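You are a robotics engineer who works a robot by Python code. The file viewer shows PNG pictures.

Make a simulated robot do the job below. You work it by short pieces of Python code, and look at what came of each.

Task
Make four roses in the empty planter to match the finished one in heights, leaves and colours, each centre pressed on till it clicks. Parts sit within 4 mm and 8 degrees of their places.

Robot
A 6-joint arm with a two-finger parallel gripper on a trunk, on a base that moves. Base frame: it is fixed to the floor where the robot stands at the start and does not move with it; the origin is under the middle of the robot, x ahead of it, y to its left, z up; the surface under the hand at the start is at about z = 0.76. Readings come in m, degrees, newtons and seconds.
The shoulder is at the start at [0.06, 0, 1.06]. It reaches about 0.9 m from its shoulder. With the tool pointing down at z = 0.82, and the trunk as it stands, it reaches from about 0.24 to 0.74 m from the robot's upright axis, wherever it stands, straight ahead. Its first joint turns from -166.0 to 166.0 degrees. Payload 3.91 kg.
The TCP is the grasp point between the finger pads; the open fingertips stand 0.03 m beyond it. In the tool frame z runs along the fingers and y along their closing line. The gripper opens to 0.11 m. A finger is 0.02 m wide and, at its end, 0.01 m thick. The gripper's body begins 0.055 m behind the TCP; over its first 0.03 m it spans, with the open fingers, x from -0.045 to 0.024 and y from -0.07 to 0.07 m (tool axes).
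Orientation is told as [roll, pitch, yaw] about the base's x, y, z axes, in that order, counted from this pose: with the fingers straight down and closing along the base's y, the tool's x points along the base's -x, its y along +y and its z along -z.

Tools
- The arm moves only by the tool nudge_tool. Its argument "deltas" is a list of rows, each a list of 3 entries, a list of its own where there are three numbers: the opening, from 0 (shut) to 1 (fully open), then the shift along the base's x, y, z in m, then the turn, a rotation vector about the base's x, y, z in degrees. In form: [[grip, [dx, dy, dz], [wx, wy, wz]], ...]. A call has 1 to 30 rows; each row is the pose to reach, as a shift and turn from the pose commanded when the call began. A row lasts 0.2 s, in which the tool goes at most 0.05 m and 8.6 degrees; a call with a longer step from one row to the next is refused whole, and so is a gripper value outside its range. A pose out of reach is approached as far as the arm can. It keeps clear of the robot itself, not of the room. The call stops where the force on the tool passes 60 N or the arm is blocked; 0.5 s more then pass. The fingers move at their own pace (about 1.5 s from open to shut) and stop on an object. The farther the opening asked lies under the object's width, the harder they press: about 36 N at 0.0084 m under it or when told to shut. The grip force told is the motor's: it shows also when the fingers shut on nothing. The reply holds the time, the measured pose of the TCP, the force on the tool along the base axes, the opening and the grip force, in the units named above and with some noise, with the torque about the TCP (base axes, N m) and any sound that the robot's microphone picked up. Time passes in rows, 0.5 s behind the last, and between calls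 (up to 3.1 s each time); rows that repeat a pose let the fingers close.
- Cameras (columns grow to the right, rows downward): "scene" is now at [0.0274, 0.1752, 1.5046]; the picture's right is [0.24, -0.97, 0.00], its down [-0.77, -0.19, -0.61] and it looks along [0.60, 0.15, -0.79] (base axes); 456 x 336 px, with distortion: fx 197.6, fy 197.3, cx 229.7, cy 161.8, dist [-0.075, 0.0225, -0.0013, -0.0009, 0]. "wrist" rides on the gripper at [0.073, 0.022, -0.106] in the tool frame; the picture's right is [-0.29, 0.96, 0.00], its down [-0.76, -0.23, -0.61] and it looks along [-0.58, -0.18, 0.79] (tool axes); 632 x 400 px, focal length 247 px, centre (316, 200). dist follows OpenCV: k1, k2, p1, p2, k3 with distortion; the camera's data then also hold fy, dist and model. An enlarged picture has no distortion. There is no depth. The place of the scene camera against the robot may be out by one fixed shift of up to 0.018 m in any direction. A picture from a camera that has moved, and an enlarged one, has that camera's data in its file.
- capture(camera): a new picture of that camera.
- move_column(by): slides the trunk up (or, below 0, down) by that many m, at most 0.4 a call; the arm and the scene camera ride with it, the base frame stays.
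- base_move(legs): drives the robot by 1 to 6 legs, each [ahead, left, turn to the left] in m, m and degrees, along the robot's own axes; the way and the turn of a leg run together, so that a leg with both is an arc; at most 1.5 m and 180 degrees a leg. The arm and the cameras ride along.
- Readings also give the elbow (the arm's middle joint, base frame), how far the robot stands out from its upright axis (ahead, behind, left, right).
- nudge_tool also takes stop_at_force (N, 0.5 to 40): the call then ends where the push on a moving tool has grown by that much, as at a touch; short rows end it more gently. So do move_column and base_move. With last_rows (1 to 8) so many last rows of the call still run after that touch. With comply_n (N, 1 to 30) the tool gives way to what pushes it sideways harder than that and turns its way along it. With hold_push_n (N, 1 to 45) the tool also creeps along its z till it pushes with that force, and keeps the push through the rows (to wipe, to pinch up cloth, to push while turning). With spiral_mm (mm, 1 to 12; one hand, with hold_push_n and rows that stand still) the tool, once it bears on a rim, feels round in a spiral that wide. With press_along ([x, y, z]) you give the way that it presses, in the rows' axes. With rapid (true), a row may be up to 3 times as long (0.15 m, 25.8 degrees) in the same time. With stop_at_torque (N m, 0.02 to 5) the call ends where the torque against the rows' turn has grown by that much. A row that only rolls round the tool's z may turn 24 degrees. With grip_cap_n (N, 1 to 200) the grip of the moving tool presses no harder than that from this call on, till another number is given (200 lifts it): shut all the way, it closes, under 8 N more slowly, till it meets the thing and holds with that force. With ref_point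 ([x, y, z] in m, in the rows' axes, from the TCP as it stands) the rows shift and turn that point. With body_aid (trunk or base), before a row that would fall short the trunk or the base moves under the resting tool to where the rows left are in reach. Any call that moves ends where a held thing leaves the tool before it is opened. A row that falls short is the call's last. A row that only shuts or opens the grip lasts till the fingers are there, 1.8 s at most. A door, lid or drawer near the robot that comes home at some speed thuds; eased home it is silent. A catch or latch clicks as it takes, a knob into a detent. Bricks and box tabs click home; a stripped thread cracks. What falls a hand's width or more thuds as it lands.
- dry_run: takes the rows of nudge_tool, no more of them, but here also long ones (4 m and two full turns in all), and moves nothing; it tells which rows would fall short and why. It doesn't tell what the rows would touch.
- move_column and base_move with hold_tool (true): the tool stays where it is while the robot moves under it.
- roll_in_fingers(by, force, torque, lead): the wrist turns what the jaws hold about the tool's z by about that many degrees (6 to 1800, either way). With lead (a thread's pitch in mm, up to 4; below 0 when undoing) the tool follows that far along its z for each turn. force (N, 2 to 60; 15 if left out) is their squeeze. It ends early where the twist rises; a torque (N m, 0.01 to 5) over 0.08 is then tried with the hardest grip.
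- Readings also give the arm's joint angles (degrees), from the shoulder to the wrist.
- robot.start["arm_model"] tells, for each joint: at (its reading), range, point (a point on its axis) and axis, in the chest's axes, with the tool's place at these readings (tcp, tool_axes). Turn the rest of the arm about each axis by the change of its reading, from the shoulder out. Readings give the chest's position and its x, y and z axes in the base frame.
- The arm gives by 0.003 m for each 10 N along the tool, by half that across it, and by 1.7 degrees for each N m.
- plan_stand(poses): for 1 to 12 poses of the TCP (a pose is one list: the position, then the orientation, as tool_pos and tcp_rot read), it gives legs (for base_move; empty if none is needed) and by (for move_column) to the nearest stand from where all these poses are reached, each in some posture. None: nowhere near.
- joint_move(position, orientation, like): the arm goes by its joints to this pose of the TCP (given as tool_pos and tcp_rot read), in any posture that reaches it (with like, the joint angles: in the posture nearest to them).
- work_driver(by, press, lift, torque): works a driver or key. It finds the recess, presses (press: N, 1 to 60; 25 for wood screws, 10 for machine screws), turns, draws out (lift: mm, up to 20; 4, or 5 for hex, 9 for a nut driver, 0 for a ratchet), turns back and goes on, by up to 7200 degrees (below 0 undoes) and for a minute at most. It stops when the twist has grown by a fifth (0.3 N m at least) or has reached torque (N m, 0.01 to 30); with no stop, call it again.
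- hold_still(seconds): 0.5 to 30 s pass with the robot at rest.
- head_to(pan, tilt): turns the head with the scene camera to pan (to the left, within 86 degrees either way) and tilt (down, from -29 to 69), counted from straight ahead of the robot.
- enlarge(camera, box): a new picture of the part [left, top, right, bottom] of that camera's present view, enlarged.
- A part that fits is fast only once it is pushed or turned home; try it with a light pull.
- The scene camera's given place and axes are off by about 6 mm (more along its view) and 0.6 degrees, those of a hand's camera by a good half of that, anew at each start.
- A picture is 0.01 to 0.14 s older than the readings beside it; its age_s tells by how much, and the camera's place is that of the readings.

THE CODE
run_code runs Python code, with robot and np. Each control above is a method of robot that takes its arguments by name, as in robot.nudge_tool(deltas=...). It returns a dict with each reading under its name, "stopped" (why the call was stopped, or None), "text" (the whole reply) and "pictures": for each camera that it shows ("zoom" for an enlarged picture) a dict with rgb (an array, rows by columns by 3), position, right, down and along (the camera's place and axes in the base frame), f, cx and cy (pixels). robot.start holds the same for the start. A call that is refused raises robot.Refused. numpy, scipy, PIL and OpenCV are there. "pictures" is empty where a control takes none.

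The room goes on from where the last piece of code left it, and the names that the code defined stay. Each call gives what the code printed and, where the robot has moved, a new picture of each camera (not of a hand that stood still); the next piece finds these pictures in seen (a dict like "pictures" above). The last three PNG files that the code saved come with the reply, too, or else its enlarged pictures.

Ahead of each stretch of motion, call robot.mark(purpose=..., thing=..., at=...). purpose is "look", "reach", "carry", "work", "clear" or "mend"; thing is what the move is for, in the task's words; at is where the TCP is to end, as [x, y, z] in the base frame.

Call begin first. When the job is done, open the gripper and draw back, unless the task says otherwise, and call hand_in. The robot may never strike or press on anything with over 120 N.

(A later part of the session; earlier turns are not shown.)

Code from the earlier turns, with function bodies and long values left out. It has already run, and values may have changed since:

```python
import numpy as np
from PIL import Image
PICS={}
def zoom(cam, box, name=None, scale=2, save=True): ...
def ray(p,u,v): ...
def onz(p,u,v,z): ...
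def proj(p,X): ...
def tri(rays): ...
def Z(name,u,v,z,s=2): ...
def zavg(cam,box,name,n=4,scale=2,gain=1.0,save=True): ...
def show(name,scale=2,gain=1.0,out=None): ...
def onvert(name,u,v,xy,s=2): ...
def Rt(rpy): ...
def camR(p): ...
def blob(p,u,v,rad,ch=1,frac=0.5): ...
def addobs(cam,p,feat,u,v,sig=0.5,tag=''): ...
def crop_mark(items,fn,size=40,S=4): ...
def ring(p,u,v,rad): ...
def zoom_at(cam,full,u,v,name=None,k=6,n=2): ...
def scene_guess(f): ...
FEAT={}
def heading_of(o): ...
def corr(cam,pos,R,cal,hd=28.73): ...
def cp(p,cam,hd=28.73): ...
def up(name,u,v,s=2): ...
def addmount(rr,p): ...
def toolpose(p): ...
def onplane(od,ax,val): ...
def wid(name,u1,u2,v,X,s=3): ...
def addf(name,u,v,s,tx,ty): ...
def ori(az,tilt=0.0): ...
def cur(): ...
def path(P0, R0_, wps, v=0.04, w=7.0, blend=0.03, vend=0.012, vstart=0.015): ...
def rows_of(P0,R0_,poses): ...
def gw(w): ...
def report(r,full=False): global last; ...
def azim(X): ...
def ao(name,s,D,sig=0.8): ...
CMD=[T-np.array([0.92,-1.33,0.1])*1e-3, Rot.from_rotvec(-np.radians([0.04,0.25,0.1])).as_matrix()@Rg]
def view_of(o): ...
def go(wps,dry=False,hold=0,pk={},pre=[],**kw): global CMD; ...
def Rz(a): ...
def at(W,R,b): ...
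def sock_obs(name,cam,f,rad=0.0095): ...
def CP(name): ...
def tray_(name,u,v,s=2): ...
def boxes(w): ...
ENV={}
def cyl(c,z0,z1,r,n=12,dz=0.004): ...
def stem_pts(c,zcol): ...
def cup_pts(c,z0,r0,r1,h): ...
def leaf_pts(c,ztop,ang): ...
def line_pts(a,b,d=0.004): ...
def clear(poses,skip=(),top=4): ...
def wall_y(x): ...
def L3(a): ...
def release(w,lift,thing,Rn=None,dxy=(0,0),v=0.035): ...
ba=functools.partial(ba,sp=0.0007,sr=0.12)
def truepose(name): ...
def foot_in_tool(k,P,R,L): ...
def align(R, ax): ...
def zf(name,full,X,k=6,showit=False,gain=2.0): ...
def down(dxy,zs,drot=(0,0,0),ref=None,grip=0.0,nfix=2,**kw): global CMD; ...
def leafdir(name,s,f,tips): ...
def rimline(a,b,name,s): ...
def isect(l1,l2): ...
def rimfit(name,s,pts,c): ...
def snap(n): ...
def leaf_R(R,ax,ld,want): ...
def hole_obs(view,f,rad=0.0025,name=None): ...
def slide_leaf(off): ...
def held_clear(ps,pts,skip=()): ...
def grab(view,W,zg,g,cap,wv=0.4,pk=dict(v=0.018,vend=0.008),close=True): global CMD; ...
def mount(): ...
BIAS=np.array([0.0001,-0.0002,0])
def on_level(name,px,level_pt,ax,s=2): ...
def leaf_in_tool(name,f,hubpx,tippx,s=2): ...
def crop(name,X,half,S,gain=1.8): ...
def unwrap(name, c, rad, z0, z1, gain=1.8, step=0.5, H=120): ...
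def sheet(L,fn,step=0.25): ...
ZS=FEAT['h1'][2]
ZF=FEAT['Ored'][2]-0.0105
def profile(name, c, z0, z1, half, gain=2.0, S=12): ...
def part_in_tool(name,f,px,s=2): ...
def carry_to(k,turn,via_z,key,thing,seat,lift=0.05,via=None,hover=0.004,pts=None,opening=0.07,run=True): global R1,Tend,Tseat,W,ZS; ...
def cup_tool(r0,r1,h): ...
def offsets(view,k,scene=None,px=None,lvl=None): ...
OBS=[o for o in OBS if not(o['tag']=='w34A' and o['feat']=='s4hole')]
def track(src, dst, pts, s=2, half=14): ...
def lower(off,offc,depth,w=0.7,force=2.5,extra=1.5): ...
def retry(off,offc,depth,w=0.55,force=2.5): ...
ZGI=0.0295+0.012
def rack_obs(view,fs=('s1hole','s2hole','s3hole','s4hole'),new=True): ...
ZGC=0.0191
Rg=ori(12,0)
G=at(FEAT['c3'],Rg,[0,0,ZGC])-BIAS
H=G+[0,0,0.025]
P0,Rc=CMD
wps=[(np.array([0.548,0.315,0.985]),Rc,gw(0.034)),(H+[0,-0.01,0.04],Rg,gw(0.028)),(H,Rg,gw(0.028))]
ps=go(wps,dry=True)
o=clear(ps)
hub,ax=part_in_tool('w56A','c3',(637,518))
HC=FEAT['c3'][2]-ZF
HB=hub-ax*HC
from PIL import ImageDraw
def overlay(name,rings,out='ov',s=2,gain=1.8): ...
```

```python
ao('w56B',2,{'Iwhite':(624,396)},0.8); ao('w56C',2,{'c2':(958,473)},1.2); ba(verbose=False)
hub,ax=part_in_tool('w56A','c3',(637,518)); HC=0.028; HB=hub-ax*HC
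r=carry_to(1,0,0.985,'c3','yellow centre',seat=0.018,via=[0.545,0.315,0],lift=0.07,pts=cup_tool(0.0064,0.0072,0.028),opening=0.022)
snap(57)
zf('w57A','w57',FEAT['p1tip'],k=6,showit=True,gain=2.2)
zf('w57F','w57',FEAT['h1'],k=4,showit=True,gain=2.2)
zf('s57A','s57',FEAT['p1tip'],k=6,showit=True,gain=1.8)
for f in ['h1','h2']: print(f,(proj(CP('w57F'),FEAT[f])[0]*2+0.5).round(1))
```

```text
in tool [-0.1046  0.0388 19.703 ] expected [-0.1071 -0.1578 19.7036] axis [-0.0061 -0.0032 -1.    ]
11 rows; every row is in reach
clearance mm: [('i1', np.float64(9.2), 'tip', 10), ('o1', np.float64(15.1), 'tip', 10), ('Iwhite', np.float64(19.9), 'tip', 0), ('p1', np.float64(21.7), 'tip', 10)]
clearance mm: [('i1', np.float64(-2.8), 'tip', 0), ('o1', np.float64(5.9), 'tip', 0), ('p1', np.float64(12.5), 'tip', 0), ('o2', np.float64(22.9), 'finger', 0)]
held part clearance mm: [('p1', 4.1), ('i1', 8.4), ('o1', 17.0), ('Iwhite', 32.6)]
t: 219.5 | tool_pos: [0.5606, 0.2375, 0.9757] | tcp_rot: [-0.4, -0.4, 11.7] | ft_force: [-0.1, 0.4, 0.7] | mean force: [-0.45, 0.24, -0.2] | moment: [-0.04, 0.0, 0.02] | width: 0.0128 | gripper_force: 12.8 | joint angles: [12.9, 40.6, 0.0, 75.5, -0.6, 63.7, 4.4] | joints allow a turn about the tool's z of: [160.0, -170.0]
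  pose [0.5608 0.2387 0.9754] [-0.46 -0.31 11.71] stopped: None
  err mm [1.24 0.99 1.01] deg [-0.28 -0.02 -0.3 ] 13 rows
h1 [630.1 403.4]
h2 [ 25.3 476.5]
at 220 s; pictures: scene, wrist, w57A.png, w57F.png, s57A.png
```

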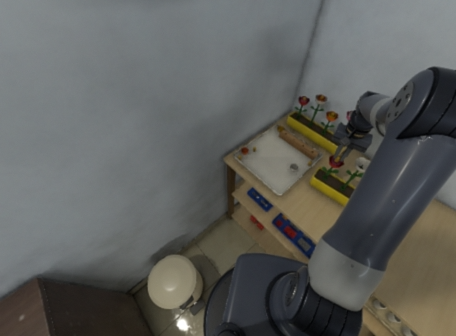

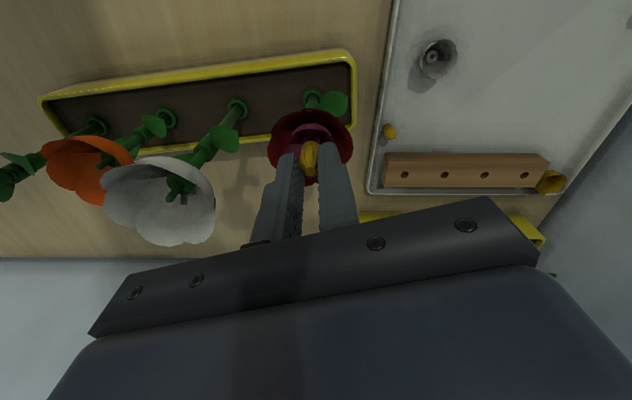

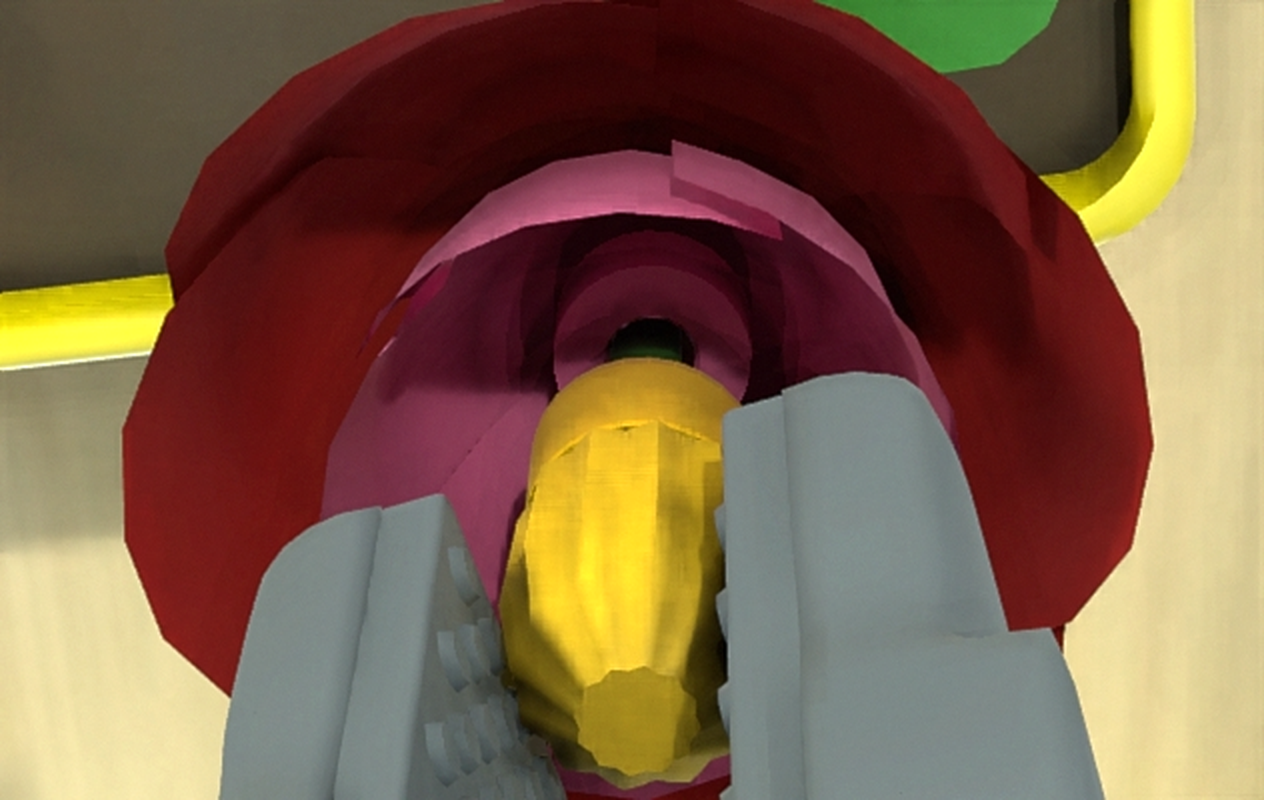

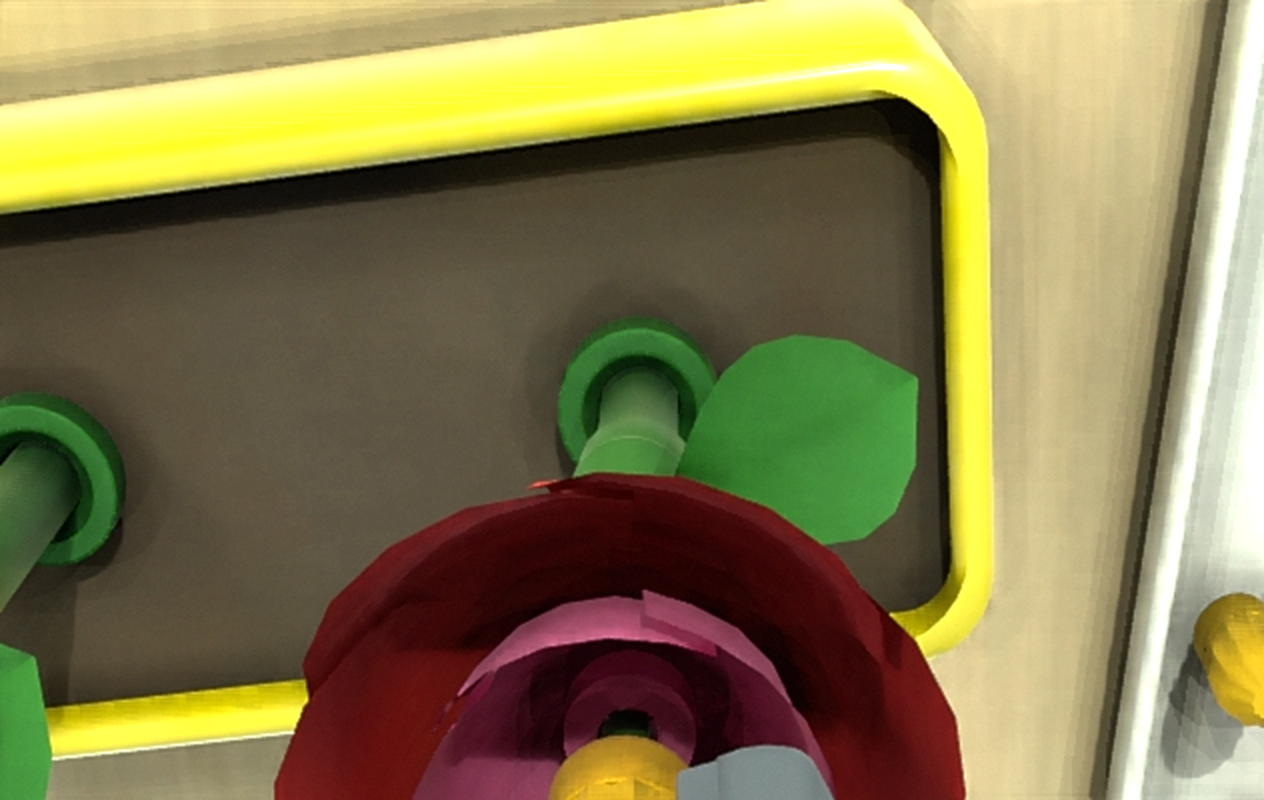

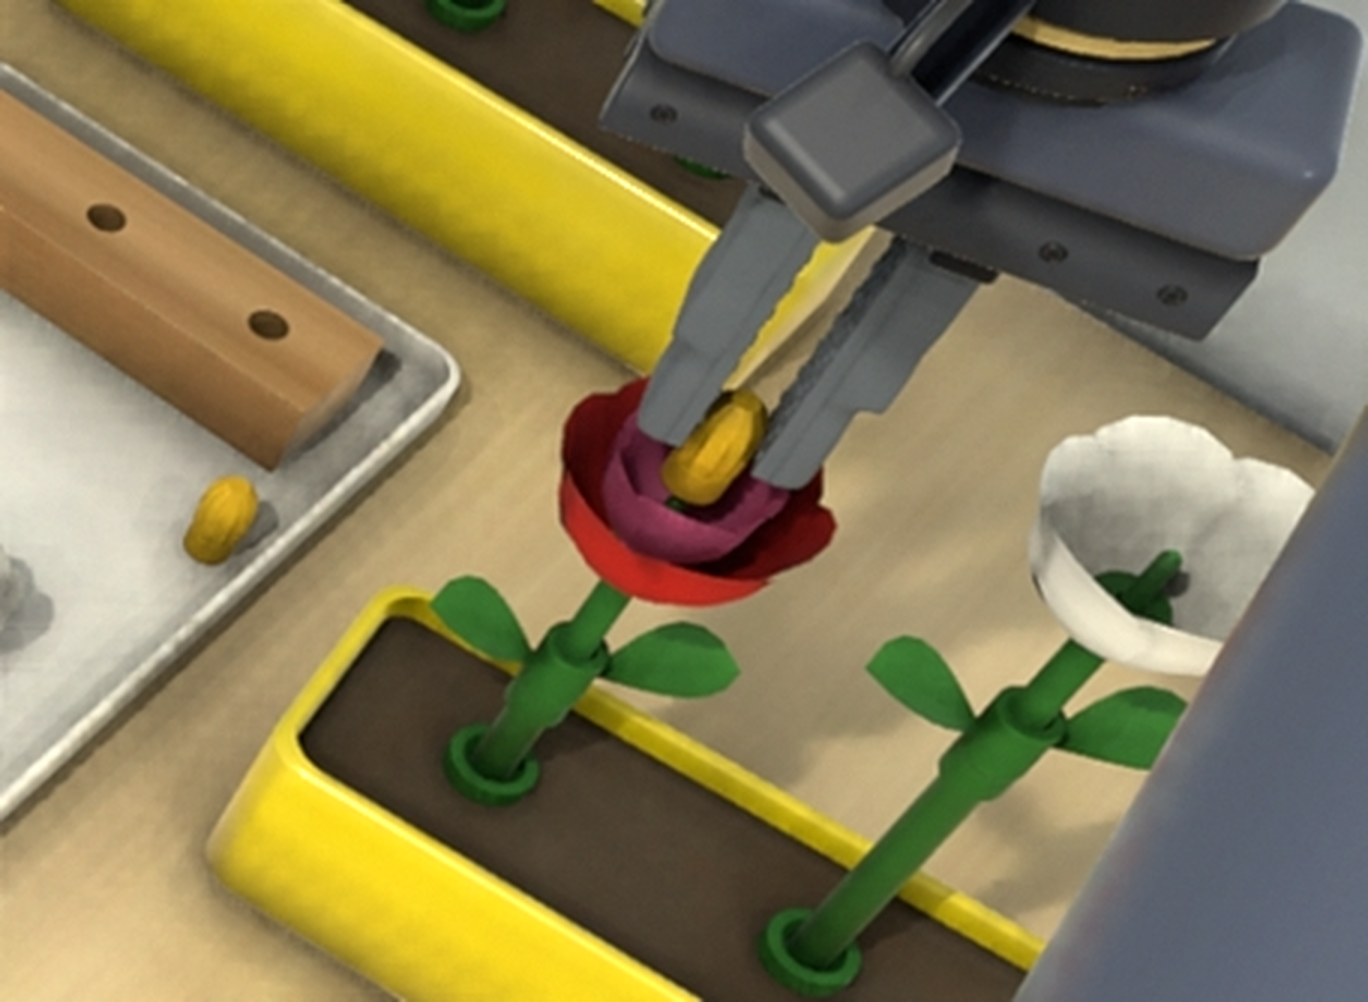

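```python
rack_obs('w57')
ao('w57F',2,{'h1':(638,406),'h2':(38,484)},1.2)
FEAT['i1hub']=np.r_[FEAT['p1tip'][:2],0.9136]
ao('w54B',2,{'i1hub':(616,371)},0.8); ao('w57A',2,{'i1hub':(652.5,359)},0.8)
ba(verbose=False)
print(FEAT['i1hub'])
print('top now',on_level('w57A',(637,721),hub,ax)*1e3,hub*1e3)
off,offc=offsets('w57',1)
print('hub seen',Z('w57A',652.5,359,0.9136,2),'tip',Z('w57A',646,361,0.9136,2), FEAT['p1tip'])
overlay('w57A',[(HB,0.0064),(hub,0.003)],gain=2.2)
```

```text
s1hole pred 316.6 201.8 got [317.8 203.8] r 21.4 of 15.2
  s2hole pred 316.9 200.0 got [318.4 202.6] r 21.7 of 15.2
  s3hole pred 311.3 198.9 got [313.  201.8] r 22.1 of 15.2
  s4hole pred 316.9 198.3 got [318.9 200.9] r 22.3 of 15.2
[0.558  0.2383 0.9198]
top now [-0.0827  0.0367 19.7029] [-0.1046  0.0388 19.703 ]
true-cmd [0.5  0.22 1.63] offset seen [0.02 0.03 6.53] commanded [-0.35 -0.14  4.9 ]
hub seen [0.5608 0.2379 0.9136] tip [0.5609 0.2375 0.9136] [0.5606 0.2377 0.9198]
at 220 s; pictures: ov.png
```

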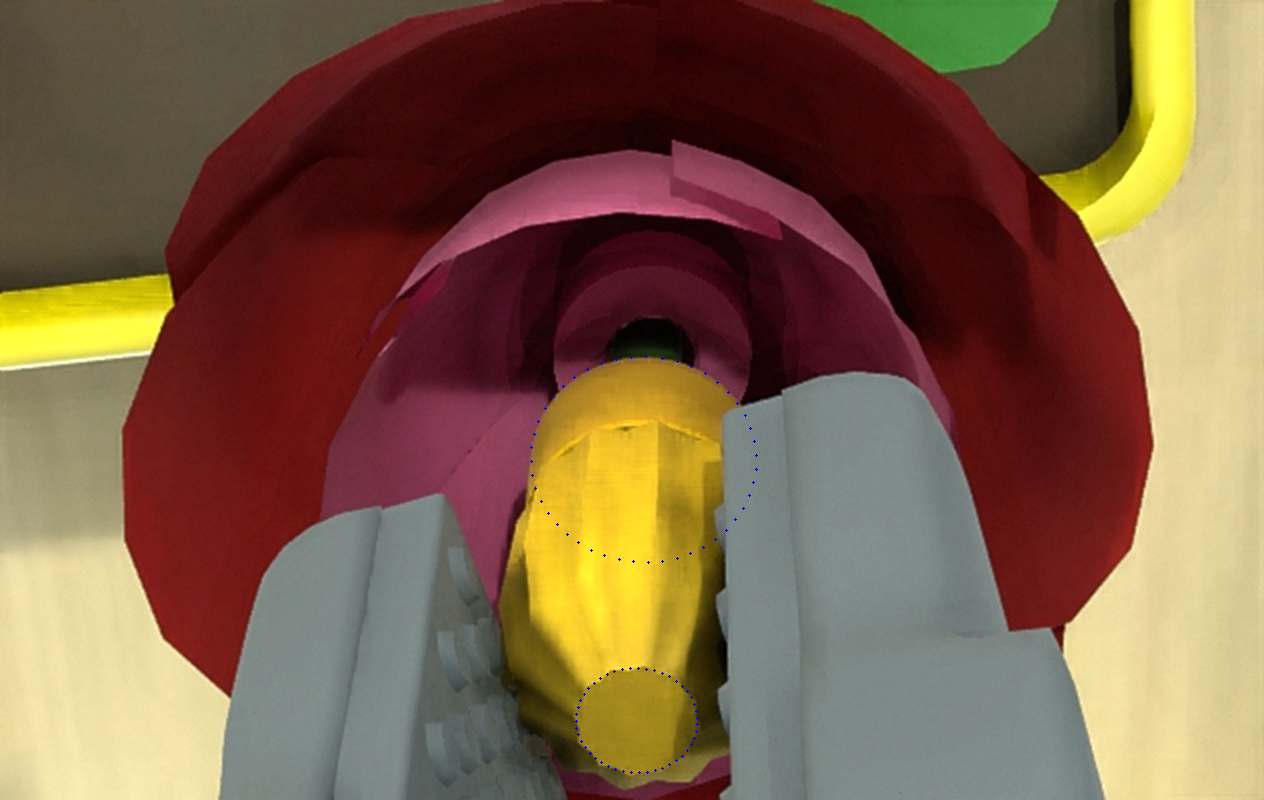

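```python
OBS[:]=[o for o in OBS if o['feat']!='i1hub']; del FEAT['i1hub']
r=lower(off,offc,8.0,w=0.55,force=3.0,extra=0.5)
print(r['text'])
snap(58)
zf('w58A','w58',FEAT['p1tip']+[0,0,0.008],k=6,showit=True,gain=2.2)
zf('s58A','s58',FEAT['p1tip'],k=6,showit=True,gain=1.8)
```

```text
t: 221.7 | tool_pos: [0.5609, 0.2375, 0.9627] | tcp_rot: [-0.4, -0.4, 11.7] | ft_force: [-0.7, -0.3, 0.7] | moment: [0.0, 0.03, 0.04] | width: 0.0128 | gripper_force: 12.9 | joint angles: [12.9, 41.7, 0.0, 76.1, -0.6, 61.9, 4.4] | joints allow a turn about the tool's z of: [160.0, -170.0] | stopped in row 7: the force on the tool changed by as much as was asked; the commanded pose now lies on the row's line, as far along as the tool got
  pose [0.5612 0.239  0.9633] [-0.55 -0.36 11.73] stopped: stopped in row 7: the force on the tool changed by as much as was asked; the commanded pose now lies on the row's line, as far along as the tool got
  err mm [1.42 1.24 3.21] deg [-0.36 -0.09 -0.27] 7 rows
part bottom above socket top, mm 98.41612286329982 [0.5615 0.2387 0.9156]
t: 221.7
tool_pos: [0.5609, 0.2375, 0.9627]
tcp_rot: [-0.4, -0.4, 11.7]
ft_force: [-0.7, -0.3, 0.7]
moment: [0.0, 0.03, 0.04]
width: 0.0128
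gripper_force: 12.9
joint angles: [12.9, 41.7, 0.0, 76.1, -0.6, 61.9, 4.4]
elbow: [0.283, 0.1607, 1.3529]
joints allow a turn about the tool's z of: [160.0, -170.0]
trunk travel left (down, up): [-0.5, 0.09]
robot x, y, heading: [0.0225, 0.074, 28.6]
stands out: [0.601, 0.296, 0.296, 0.296]
chest position: [0.0213, 0.0732, 1.0592]
chest axes: [[0.8775, 0.4796, -0.0009], [-0.4796, 0.8775, -0.0002], [0.0007, 0.0006, 1.0]]
head pan, tilt: [14.1, 52.1]
stopped in row 7: the force on the tool changed by as much as was asked; the commanded pose now lies on the row's line, as far along as the tool got
at 222 s; pictures: scene, wrist, w58A.png, s58A.png
```

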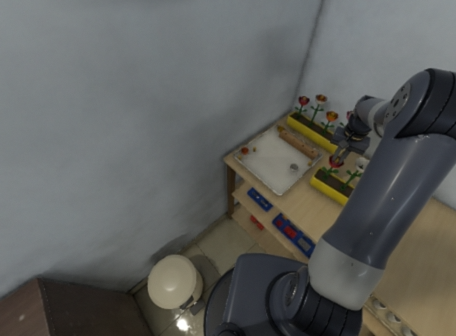

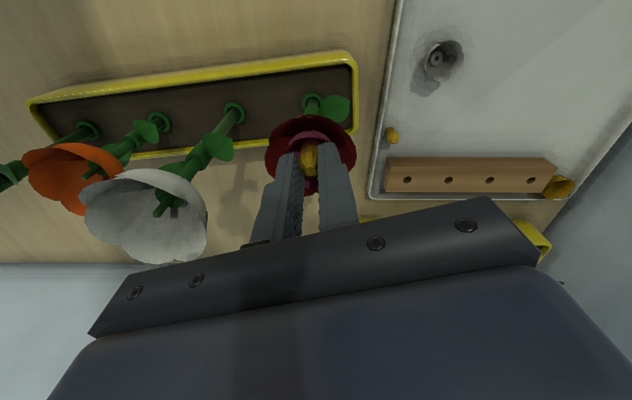

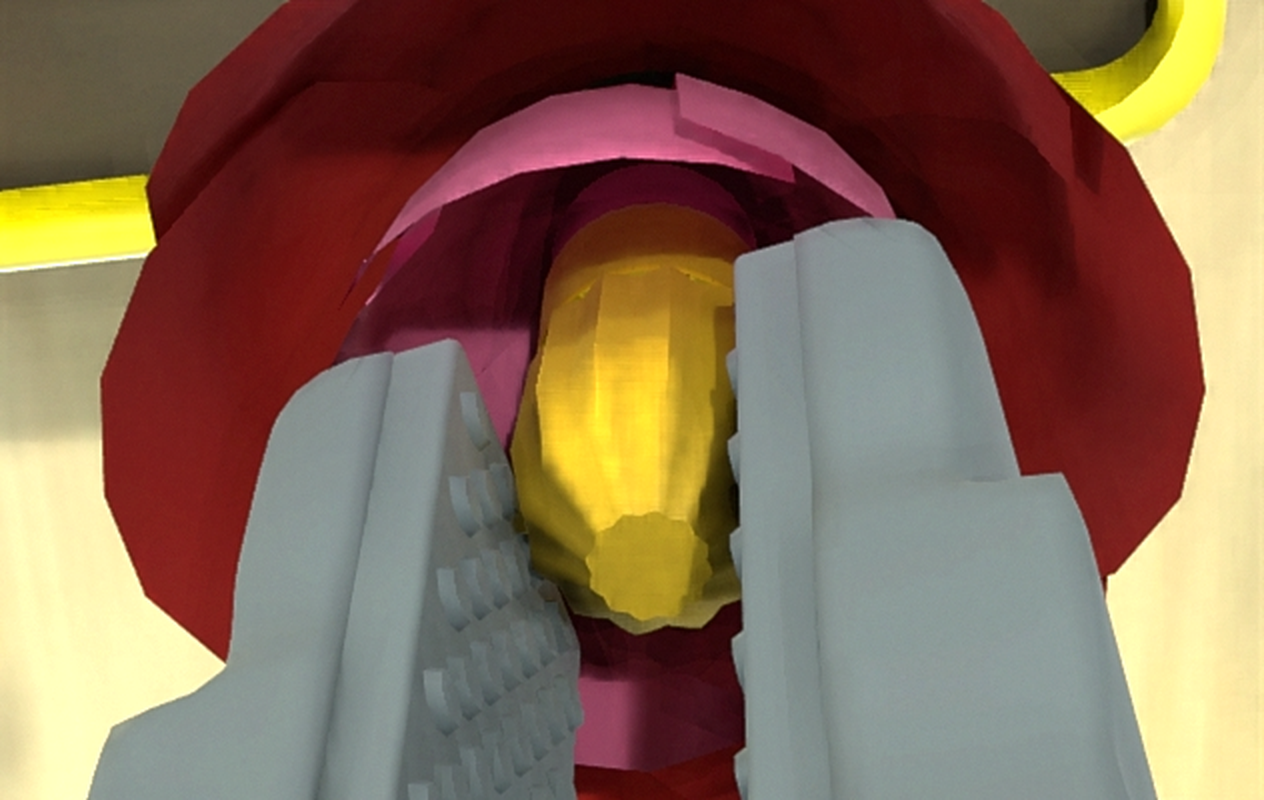

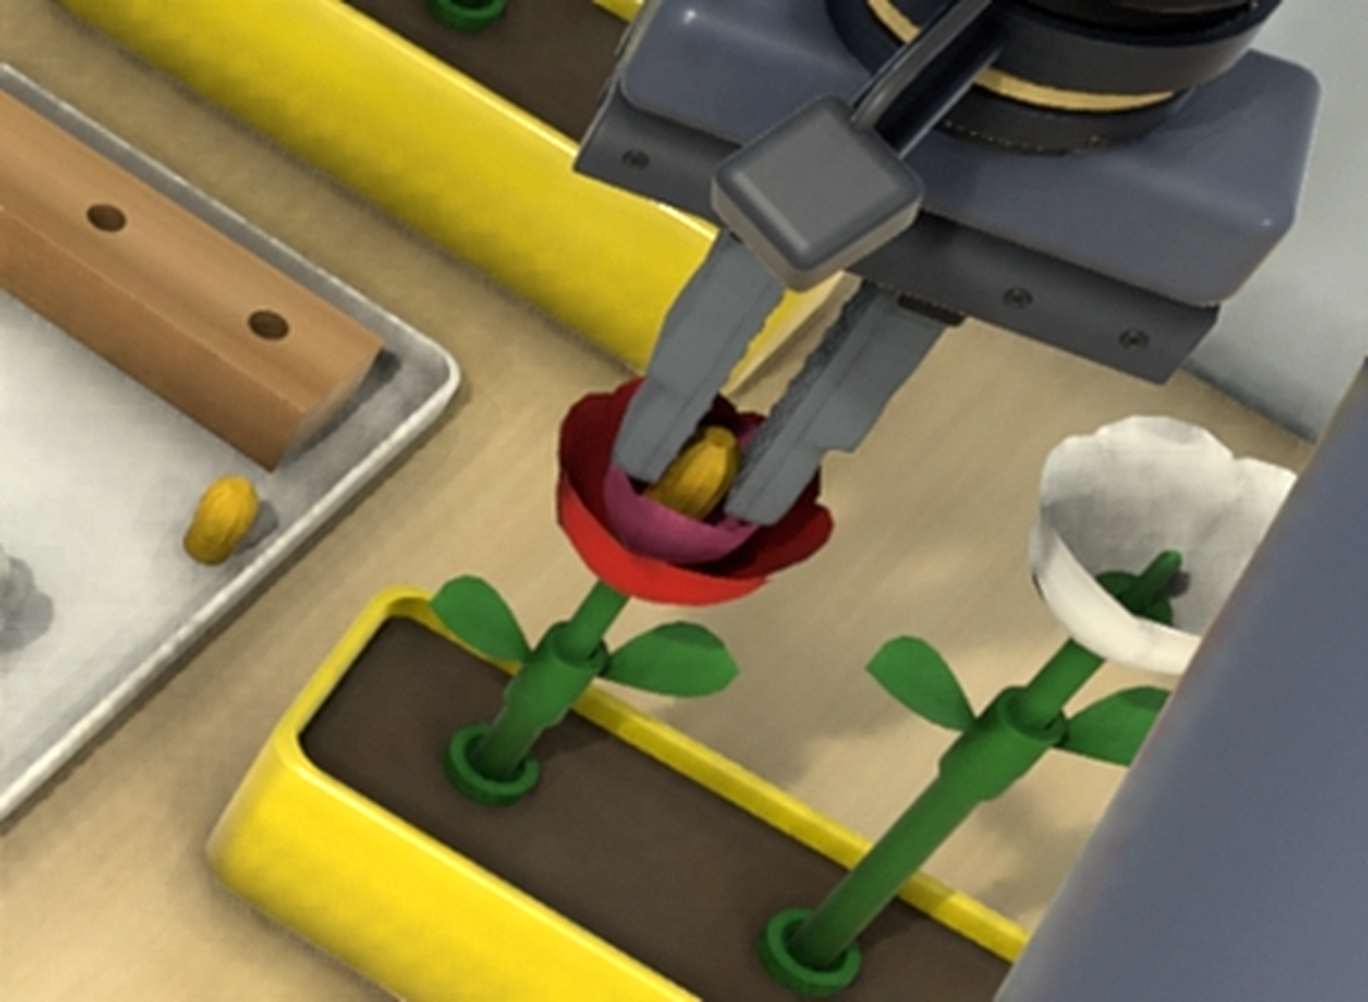

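```python
P0,Rc=CMD
robot.mark(purpose='work',thing='yellow centre',at=L3(P0+[0,0,0.005]))
g=gw(0.020)
poses=[(P0,Rc,g),(P0+[0,0,0.004],Rc,g),(P0+[0,0,0.011],Rc,g),(P0+[0,0,0.015],Rc,g),(P0+[0,0,0.015],Rc,g),(P0+[0,0,0.015],Rc,0.0)]
r=robot.nudge_tool(deltas=rows_of(P0,Rc,poses)); CMD=[poses[-1][0],Rc]; report(r)
snap(59)
zf('w59A','w59',FEAT['p1tip']+[0,0,0.012],k=6,showit=True,gain=2.2)
zf('s59A','s59',FEAT['p1tip'],k=6,showit=True,gain=1.8)
```

```text
t: 223.9 | tool_pos: [0.5602, 0.2371, 0.9778] | tcp_rot: [-0.4, -0.4, 11.7] | ft_force: [-0.5, -0.7, -0.5] | mean force: [-0.1, -0.03, 0.15] | moment: [0.01, 0.0, -0.02] | width: 0.0005 | gripper_force: 0.0 | joint angles: [12.9, 40.5, 0.0, 75.3, -0.6, 63.8, 4.3] | joints allow a turn about the tool's z of: [160.0, -170.0]
  pose [0.5613 0.2377 0.9775] [-0.54 -0.34 11.66] stopped: None
at 224 s; pictures: scene, wrist, w59A.png, s59A.png
```

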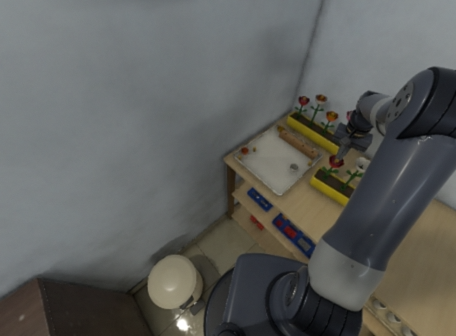

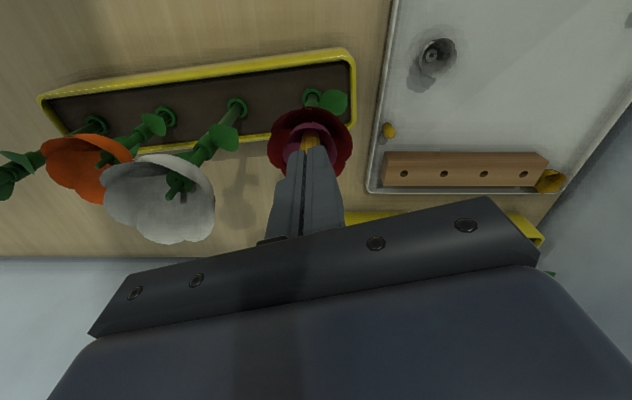

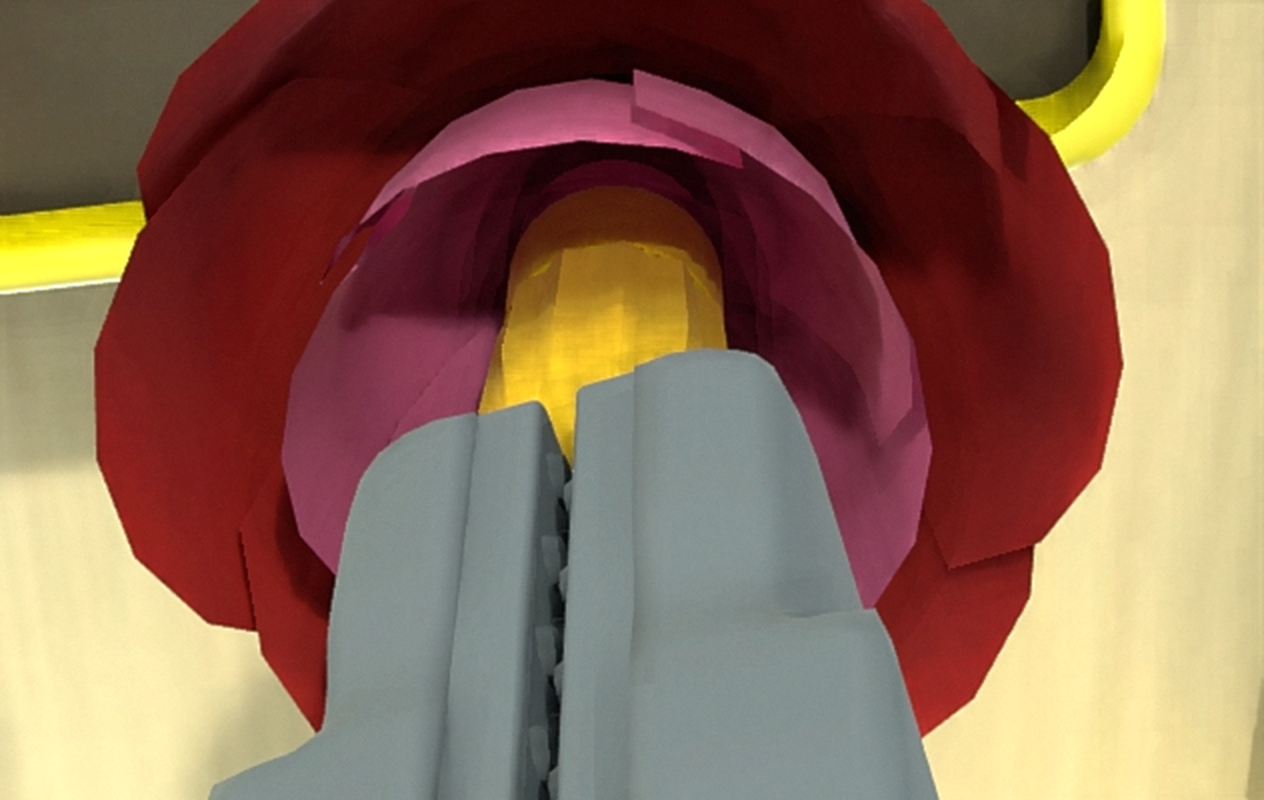

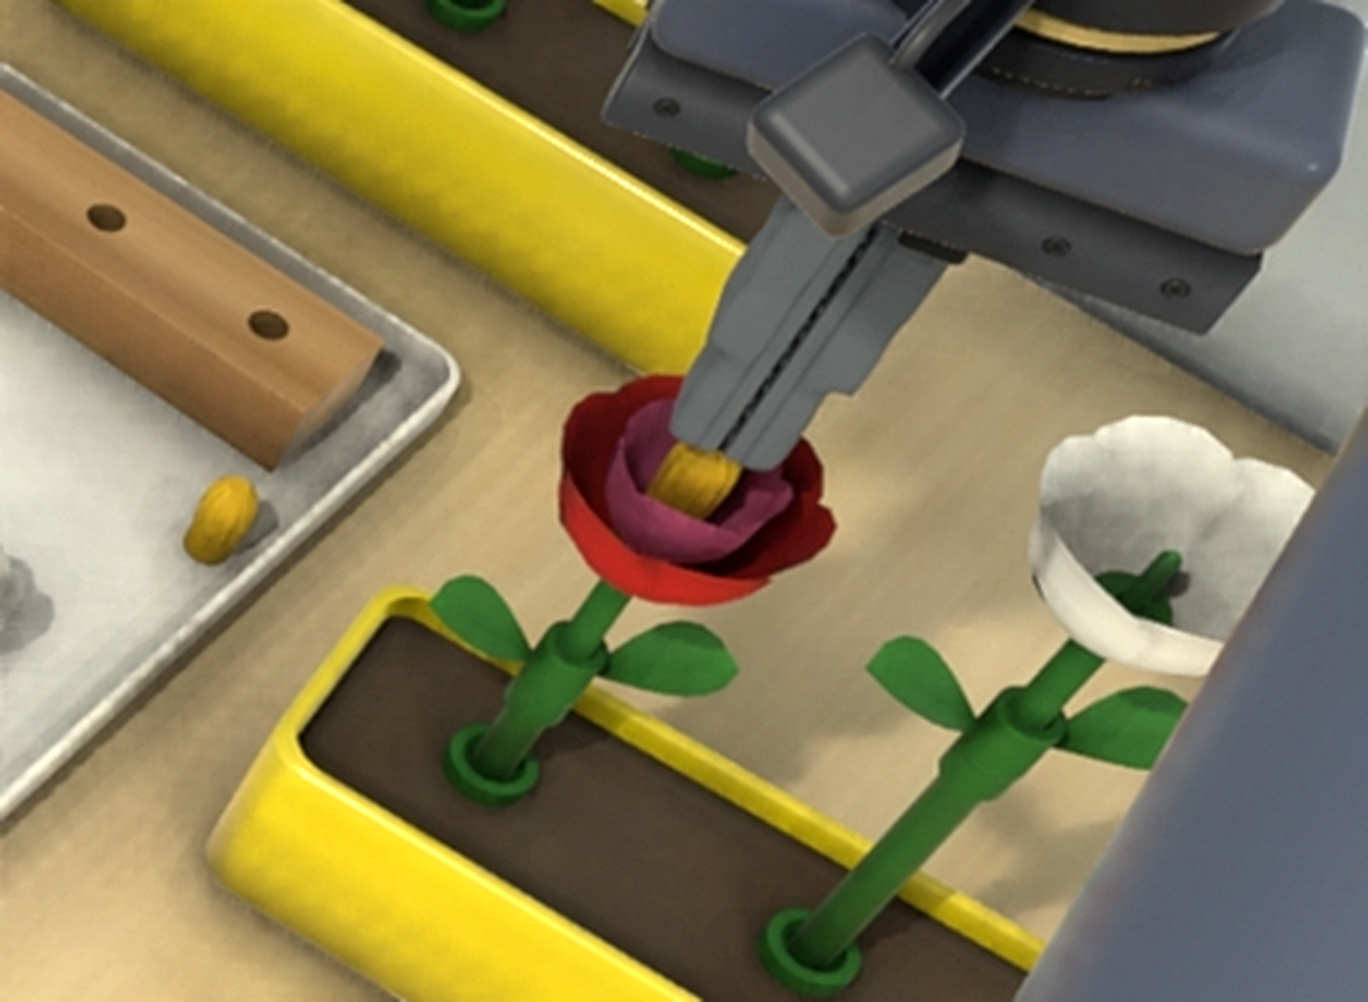

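```python
r=down((0.0002,0),-np.array([2.5,4.5,6,7.5,9,10.5,12,13])*1e-3,stop_at_force=18)
print(r['text']); print([k for k in r])
snap(60)
zf('w60A','w60',FEAT['p1tip']+[0,0,0.012],k=6,showit=True,gain=2.2)
zf('s60A','s60',FEAT['p1tip'],k=6,showit=True,gain=1.8)
```

```text
t: 225.7 | tool_pos: [0.5614, 0.2378, 0.9734] | tcp_rot: [-0.5, -0.8, 11.8] | ft_force: [-0.1, -0.2, 15.8] | moment: [0.0, 0.02, 0.03] | width: 0.0005 | gripper_force: 0.0 | joint angles: [12.9, 41.0, 0.0, 75.6, -0.6, 62.7, 4.3] | joints allow a turn about the tool's z of: [160.0, -170.0] | heard: snap
  pose [0.562  0.2389 0.9732] [-0.53 -0.87 11.63] stopped: None
  err mm [2.11 1.13 7.95] deg [-0.23 -0.58 -0.37] 8 rows
t: 225.7
tool_pos: [0.5614, 0.2378, 0.9734]
tcp_rot: [-0.5, -0.8, 11.8]
ft_force: [-0.1, -0.2, 15.8]
moment: [0.0, 0.02, 0.03]
width: 0.0005
gripper_force: 0.0
joint angles: [12.9, 41.0, 0.0, 75.6, -0.6, 62.7, 4.3]
elbow: [0.2829, 0.1568, 1.3548]
joints allow a turn about the tool's z of: [160.0, -170.0]
trunk travel left (down, up): [-0.5, 0.09]
robot x, y, heading: [0.0225, 0.074, 28.6]
stands out: [0.6, 0.296, 0.296, 0.296]
chest position: [0.0205, 0.0731, 1.0598]
chest axes: [[0.8775, 0.4796, 0.0], [-0.4796, 0.8775, -0.0004], [-0.0002, 0.0003, 1.0]]
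head pan, tilt: [14.1, 52.1]
heard: snap
['stopped', 'text', 't', 'tool_pos', 'tcp_rot', 'ft_force', 'moment', 'width', 'gripper_force', 'joint angles', 'elbow', "joints allow a turn about the tool's z of", 'trunk travel left (down, up)', 'robot x, y, heading', 'stands out', 'chest position', 'chest axes', 'head pan, tilt', 'heard', 'pictures']
at 226 s; pictures: scene, wrist, w60A.png, s60A.png
```

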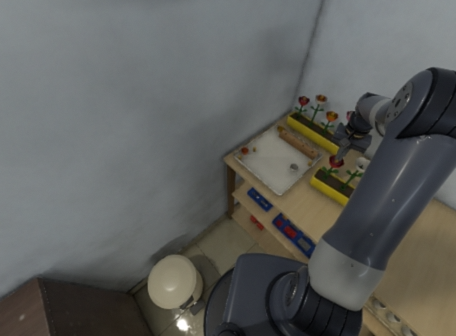

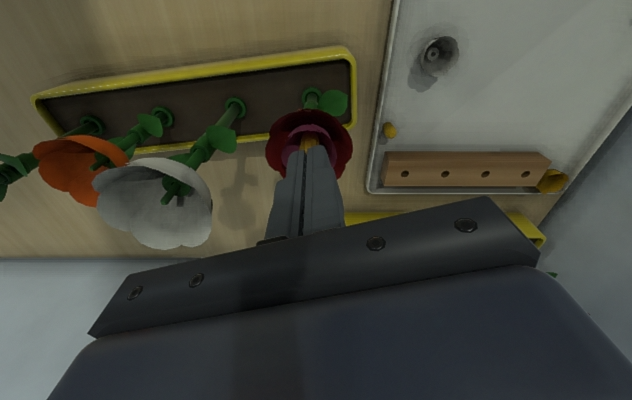

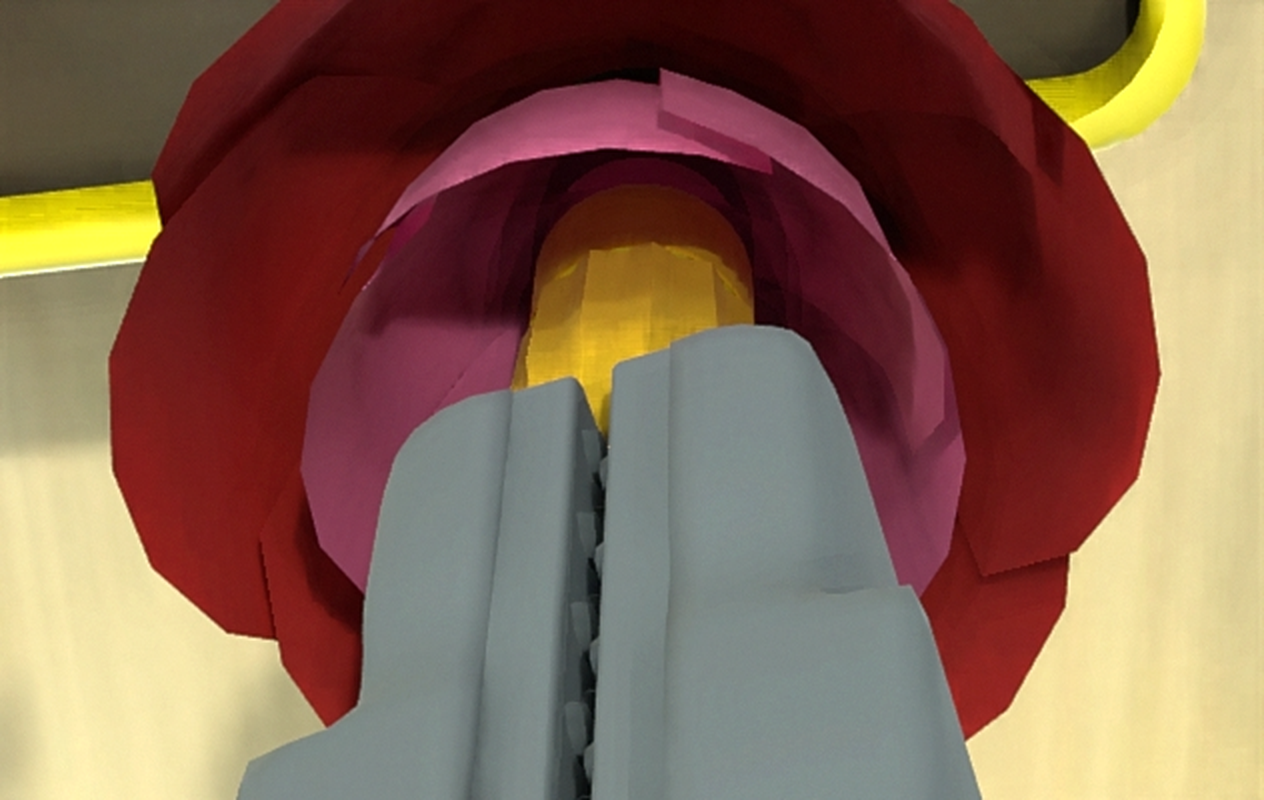

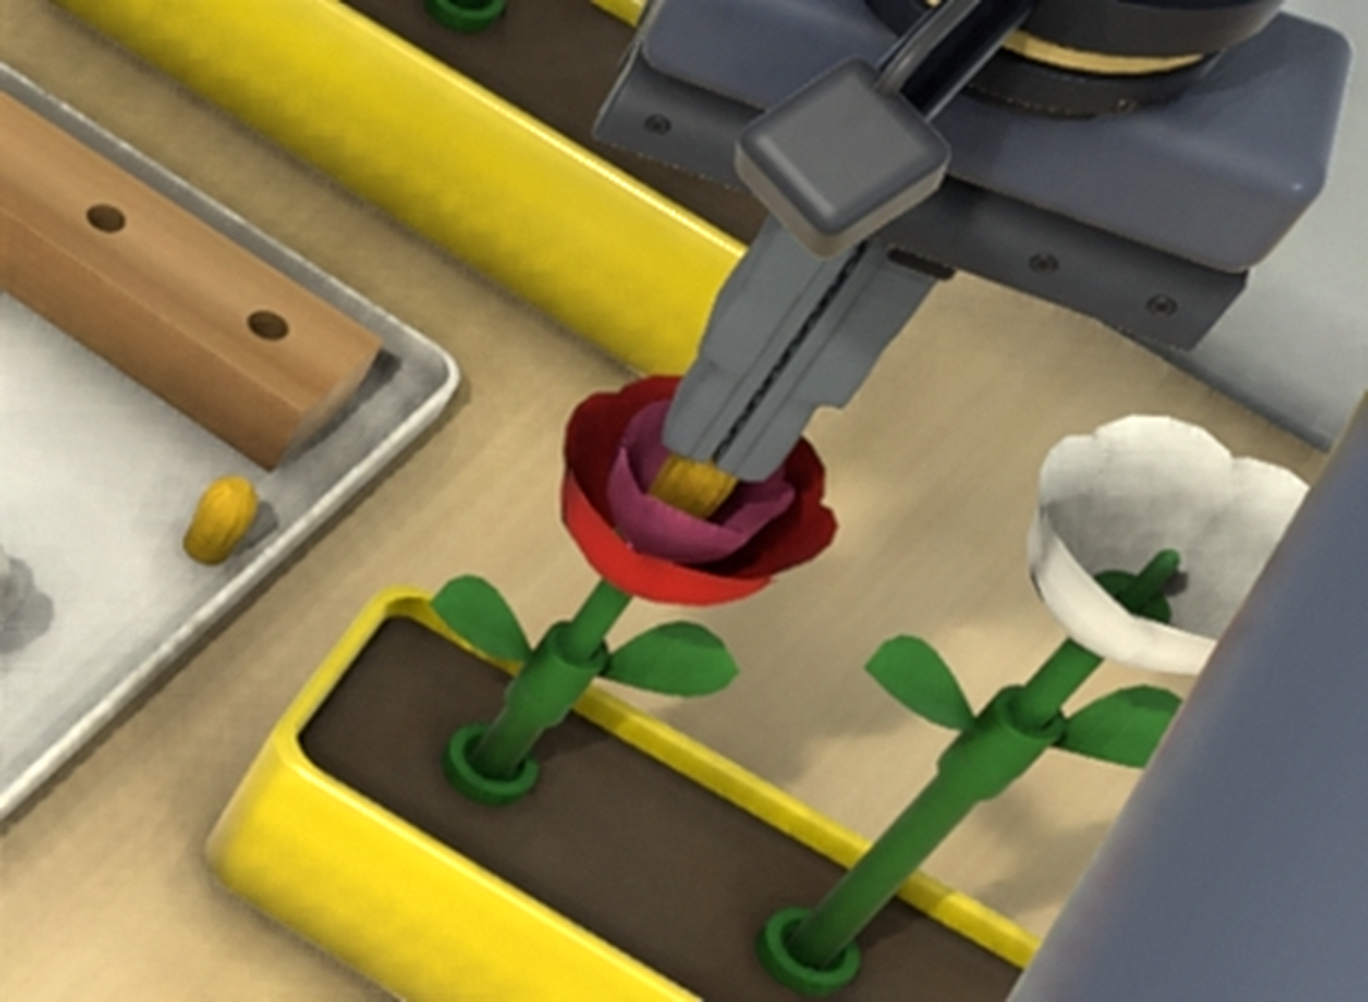

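```python
ENV['k1']=cyl(FEAT['h1'][:2],ZS+0.099,ZS+0.128,0.0072)
P0,Rc=CMD
robot.mark(purpose='clear',thing='yellow centre',at=L3(P0+[0,0,0.035]))
r=go([(P0+[0,0,0.015],Rc,0.0),(P0+[0,0,0.035],Rc,gw(0.02))],pk=dict(v=0.035,vstart=0.012,vend=0.03))
snap(61)
zf('w61A','w61',FEAT['p1tip']+[0,0,0.012],k=6,showit=True,gain=2.2)
zf('s61A','s61',FEAT['p1tip'],k=6,showit=True,gain=1.8)
Rg=ori(25,0); G=at(FEAT['Iwhite'],Rg,[0,0,ZGI])-BIAS; H=G+[0,0,0.025]
P0,Rc=CMD
wps=[(np.array([0.546,0.325,0.975]),ori(17,0),gw(0.04)),(H+[0,-0.003,0.04],Rg,gw(0.046)),(H,Rg,gw(0.046))]
ps=go(wps,dry=True); o=clear(ps); clear([(G,Rg,gw(0.046))])
```

```text
t: 226.8 | tool_pos: [0.561, 0.2378, 0.9992] | tcp_rot: [-0.4, -0.6, 11.8] | ft_force: [-0.6, -0.7, -0.1] | moment: [-0.01, 0.0, -0.02] | width: 0.0204 | gripper_force: 0.0 | joint angles: [12.9, 38.7, 0.0, 73.9, -0.6, 66.8, 4.3] | joints allow a turn about the tool's z of: [160.0, -170.0]
  pose [0.5621 0.2381 0.9993] [-0.54 -0.54 11.7 ] stopped: None
  err mm [ 2.12  0.38 -0.98] deg [-0.31 -0.25 -0.3 ] 3 rows
9 rows; every row is in reach
clearance mm: [('k1', np.float64(14.0), 'tip', 1), ('Iwhite', np.float64(14.1), 'tip', 8), ('o1', np.float64(21.7), 'tip', 2), ('i1', np.float64(23.8), 'tip', 1)]
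clearance mm: [('Iwhite', np.float64(4.7), 'tip', 0), ('rim', np.float64(15.6), 'tip', 0), ('l1', np.float64(39.7), 'body', 0), ('o1', np.float64(40.0), 'body2', 0)]
at 227 s; pictures: scene, wrist, w61A.png, s61A.png
```

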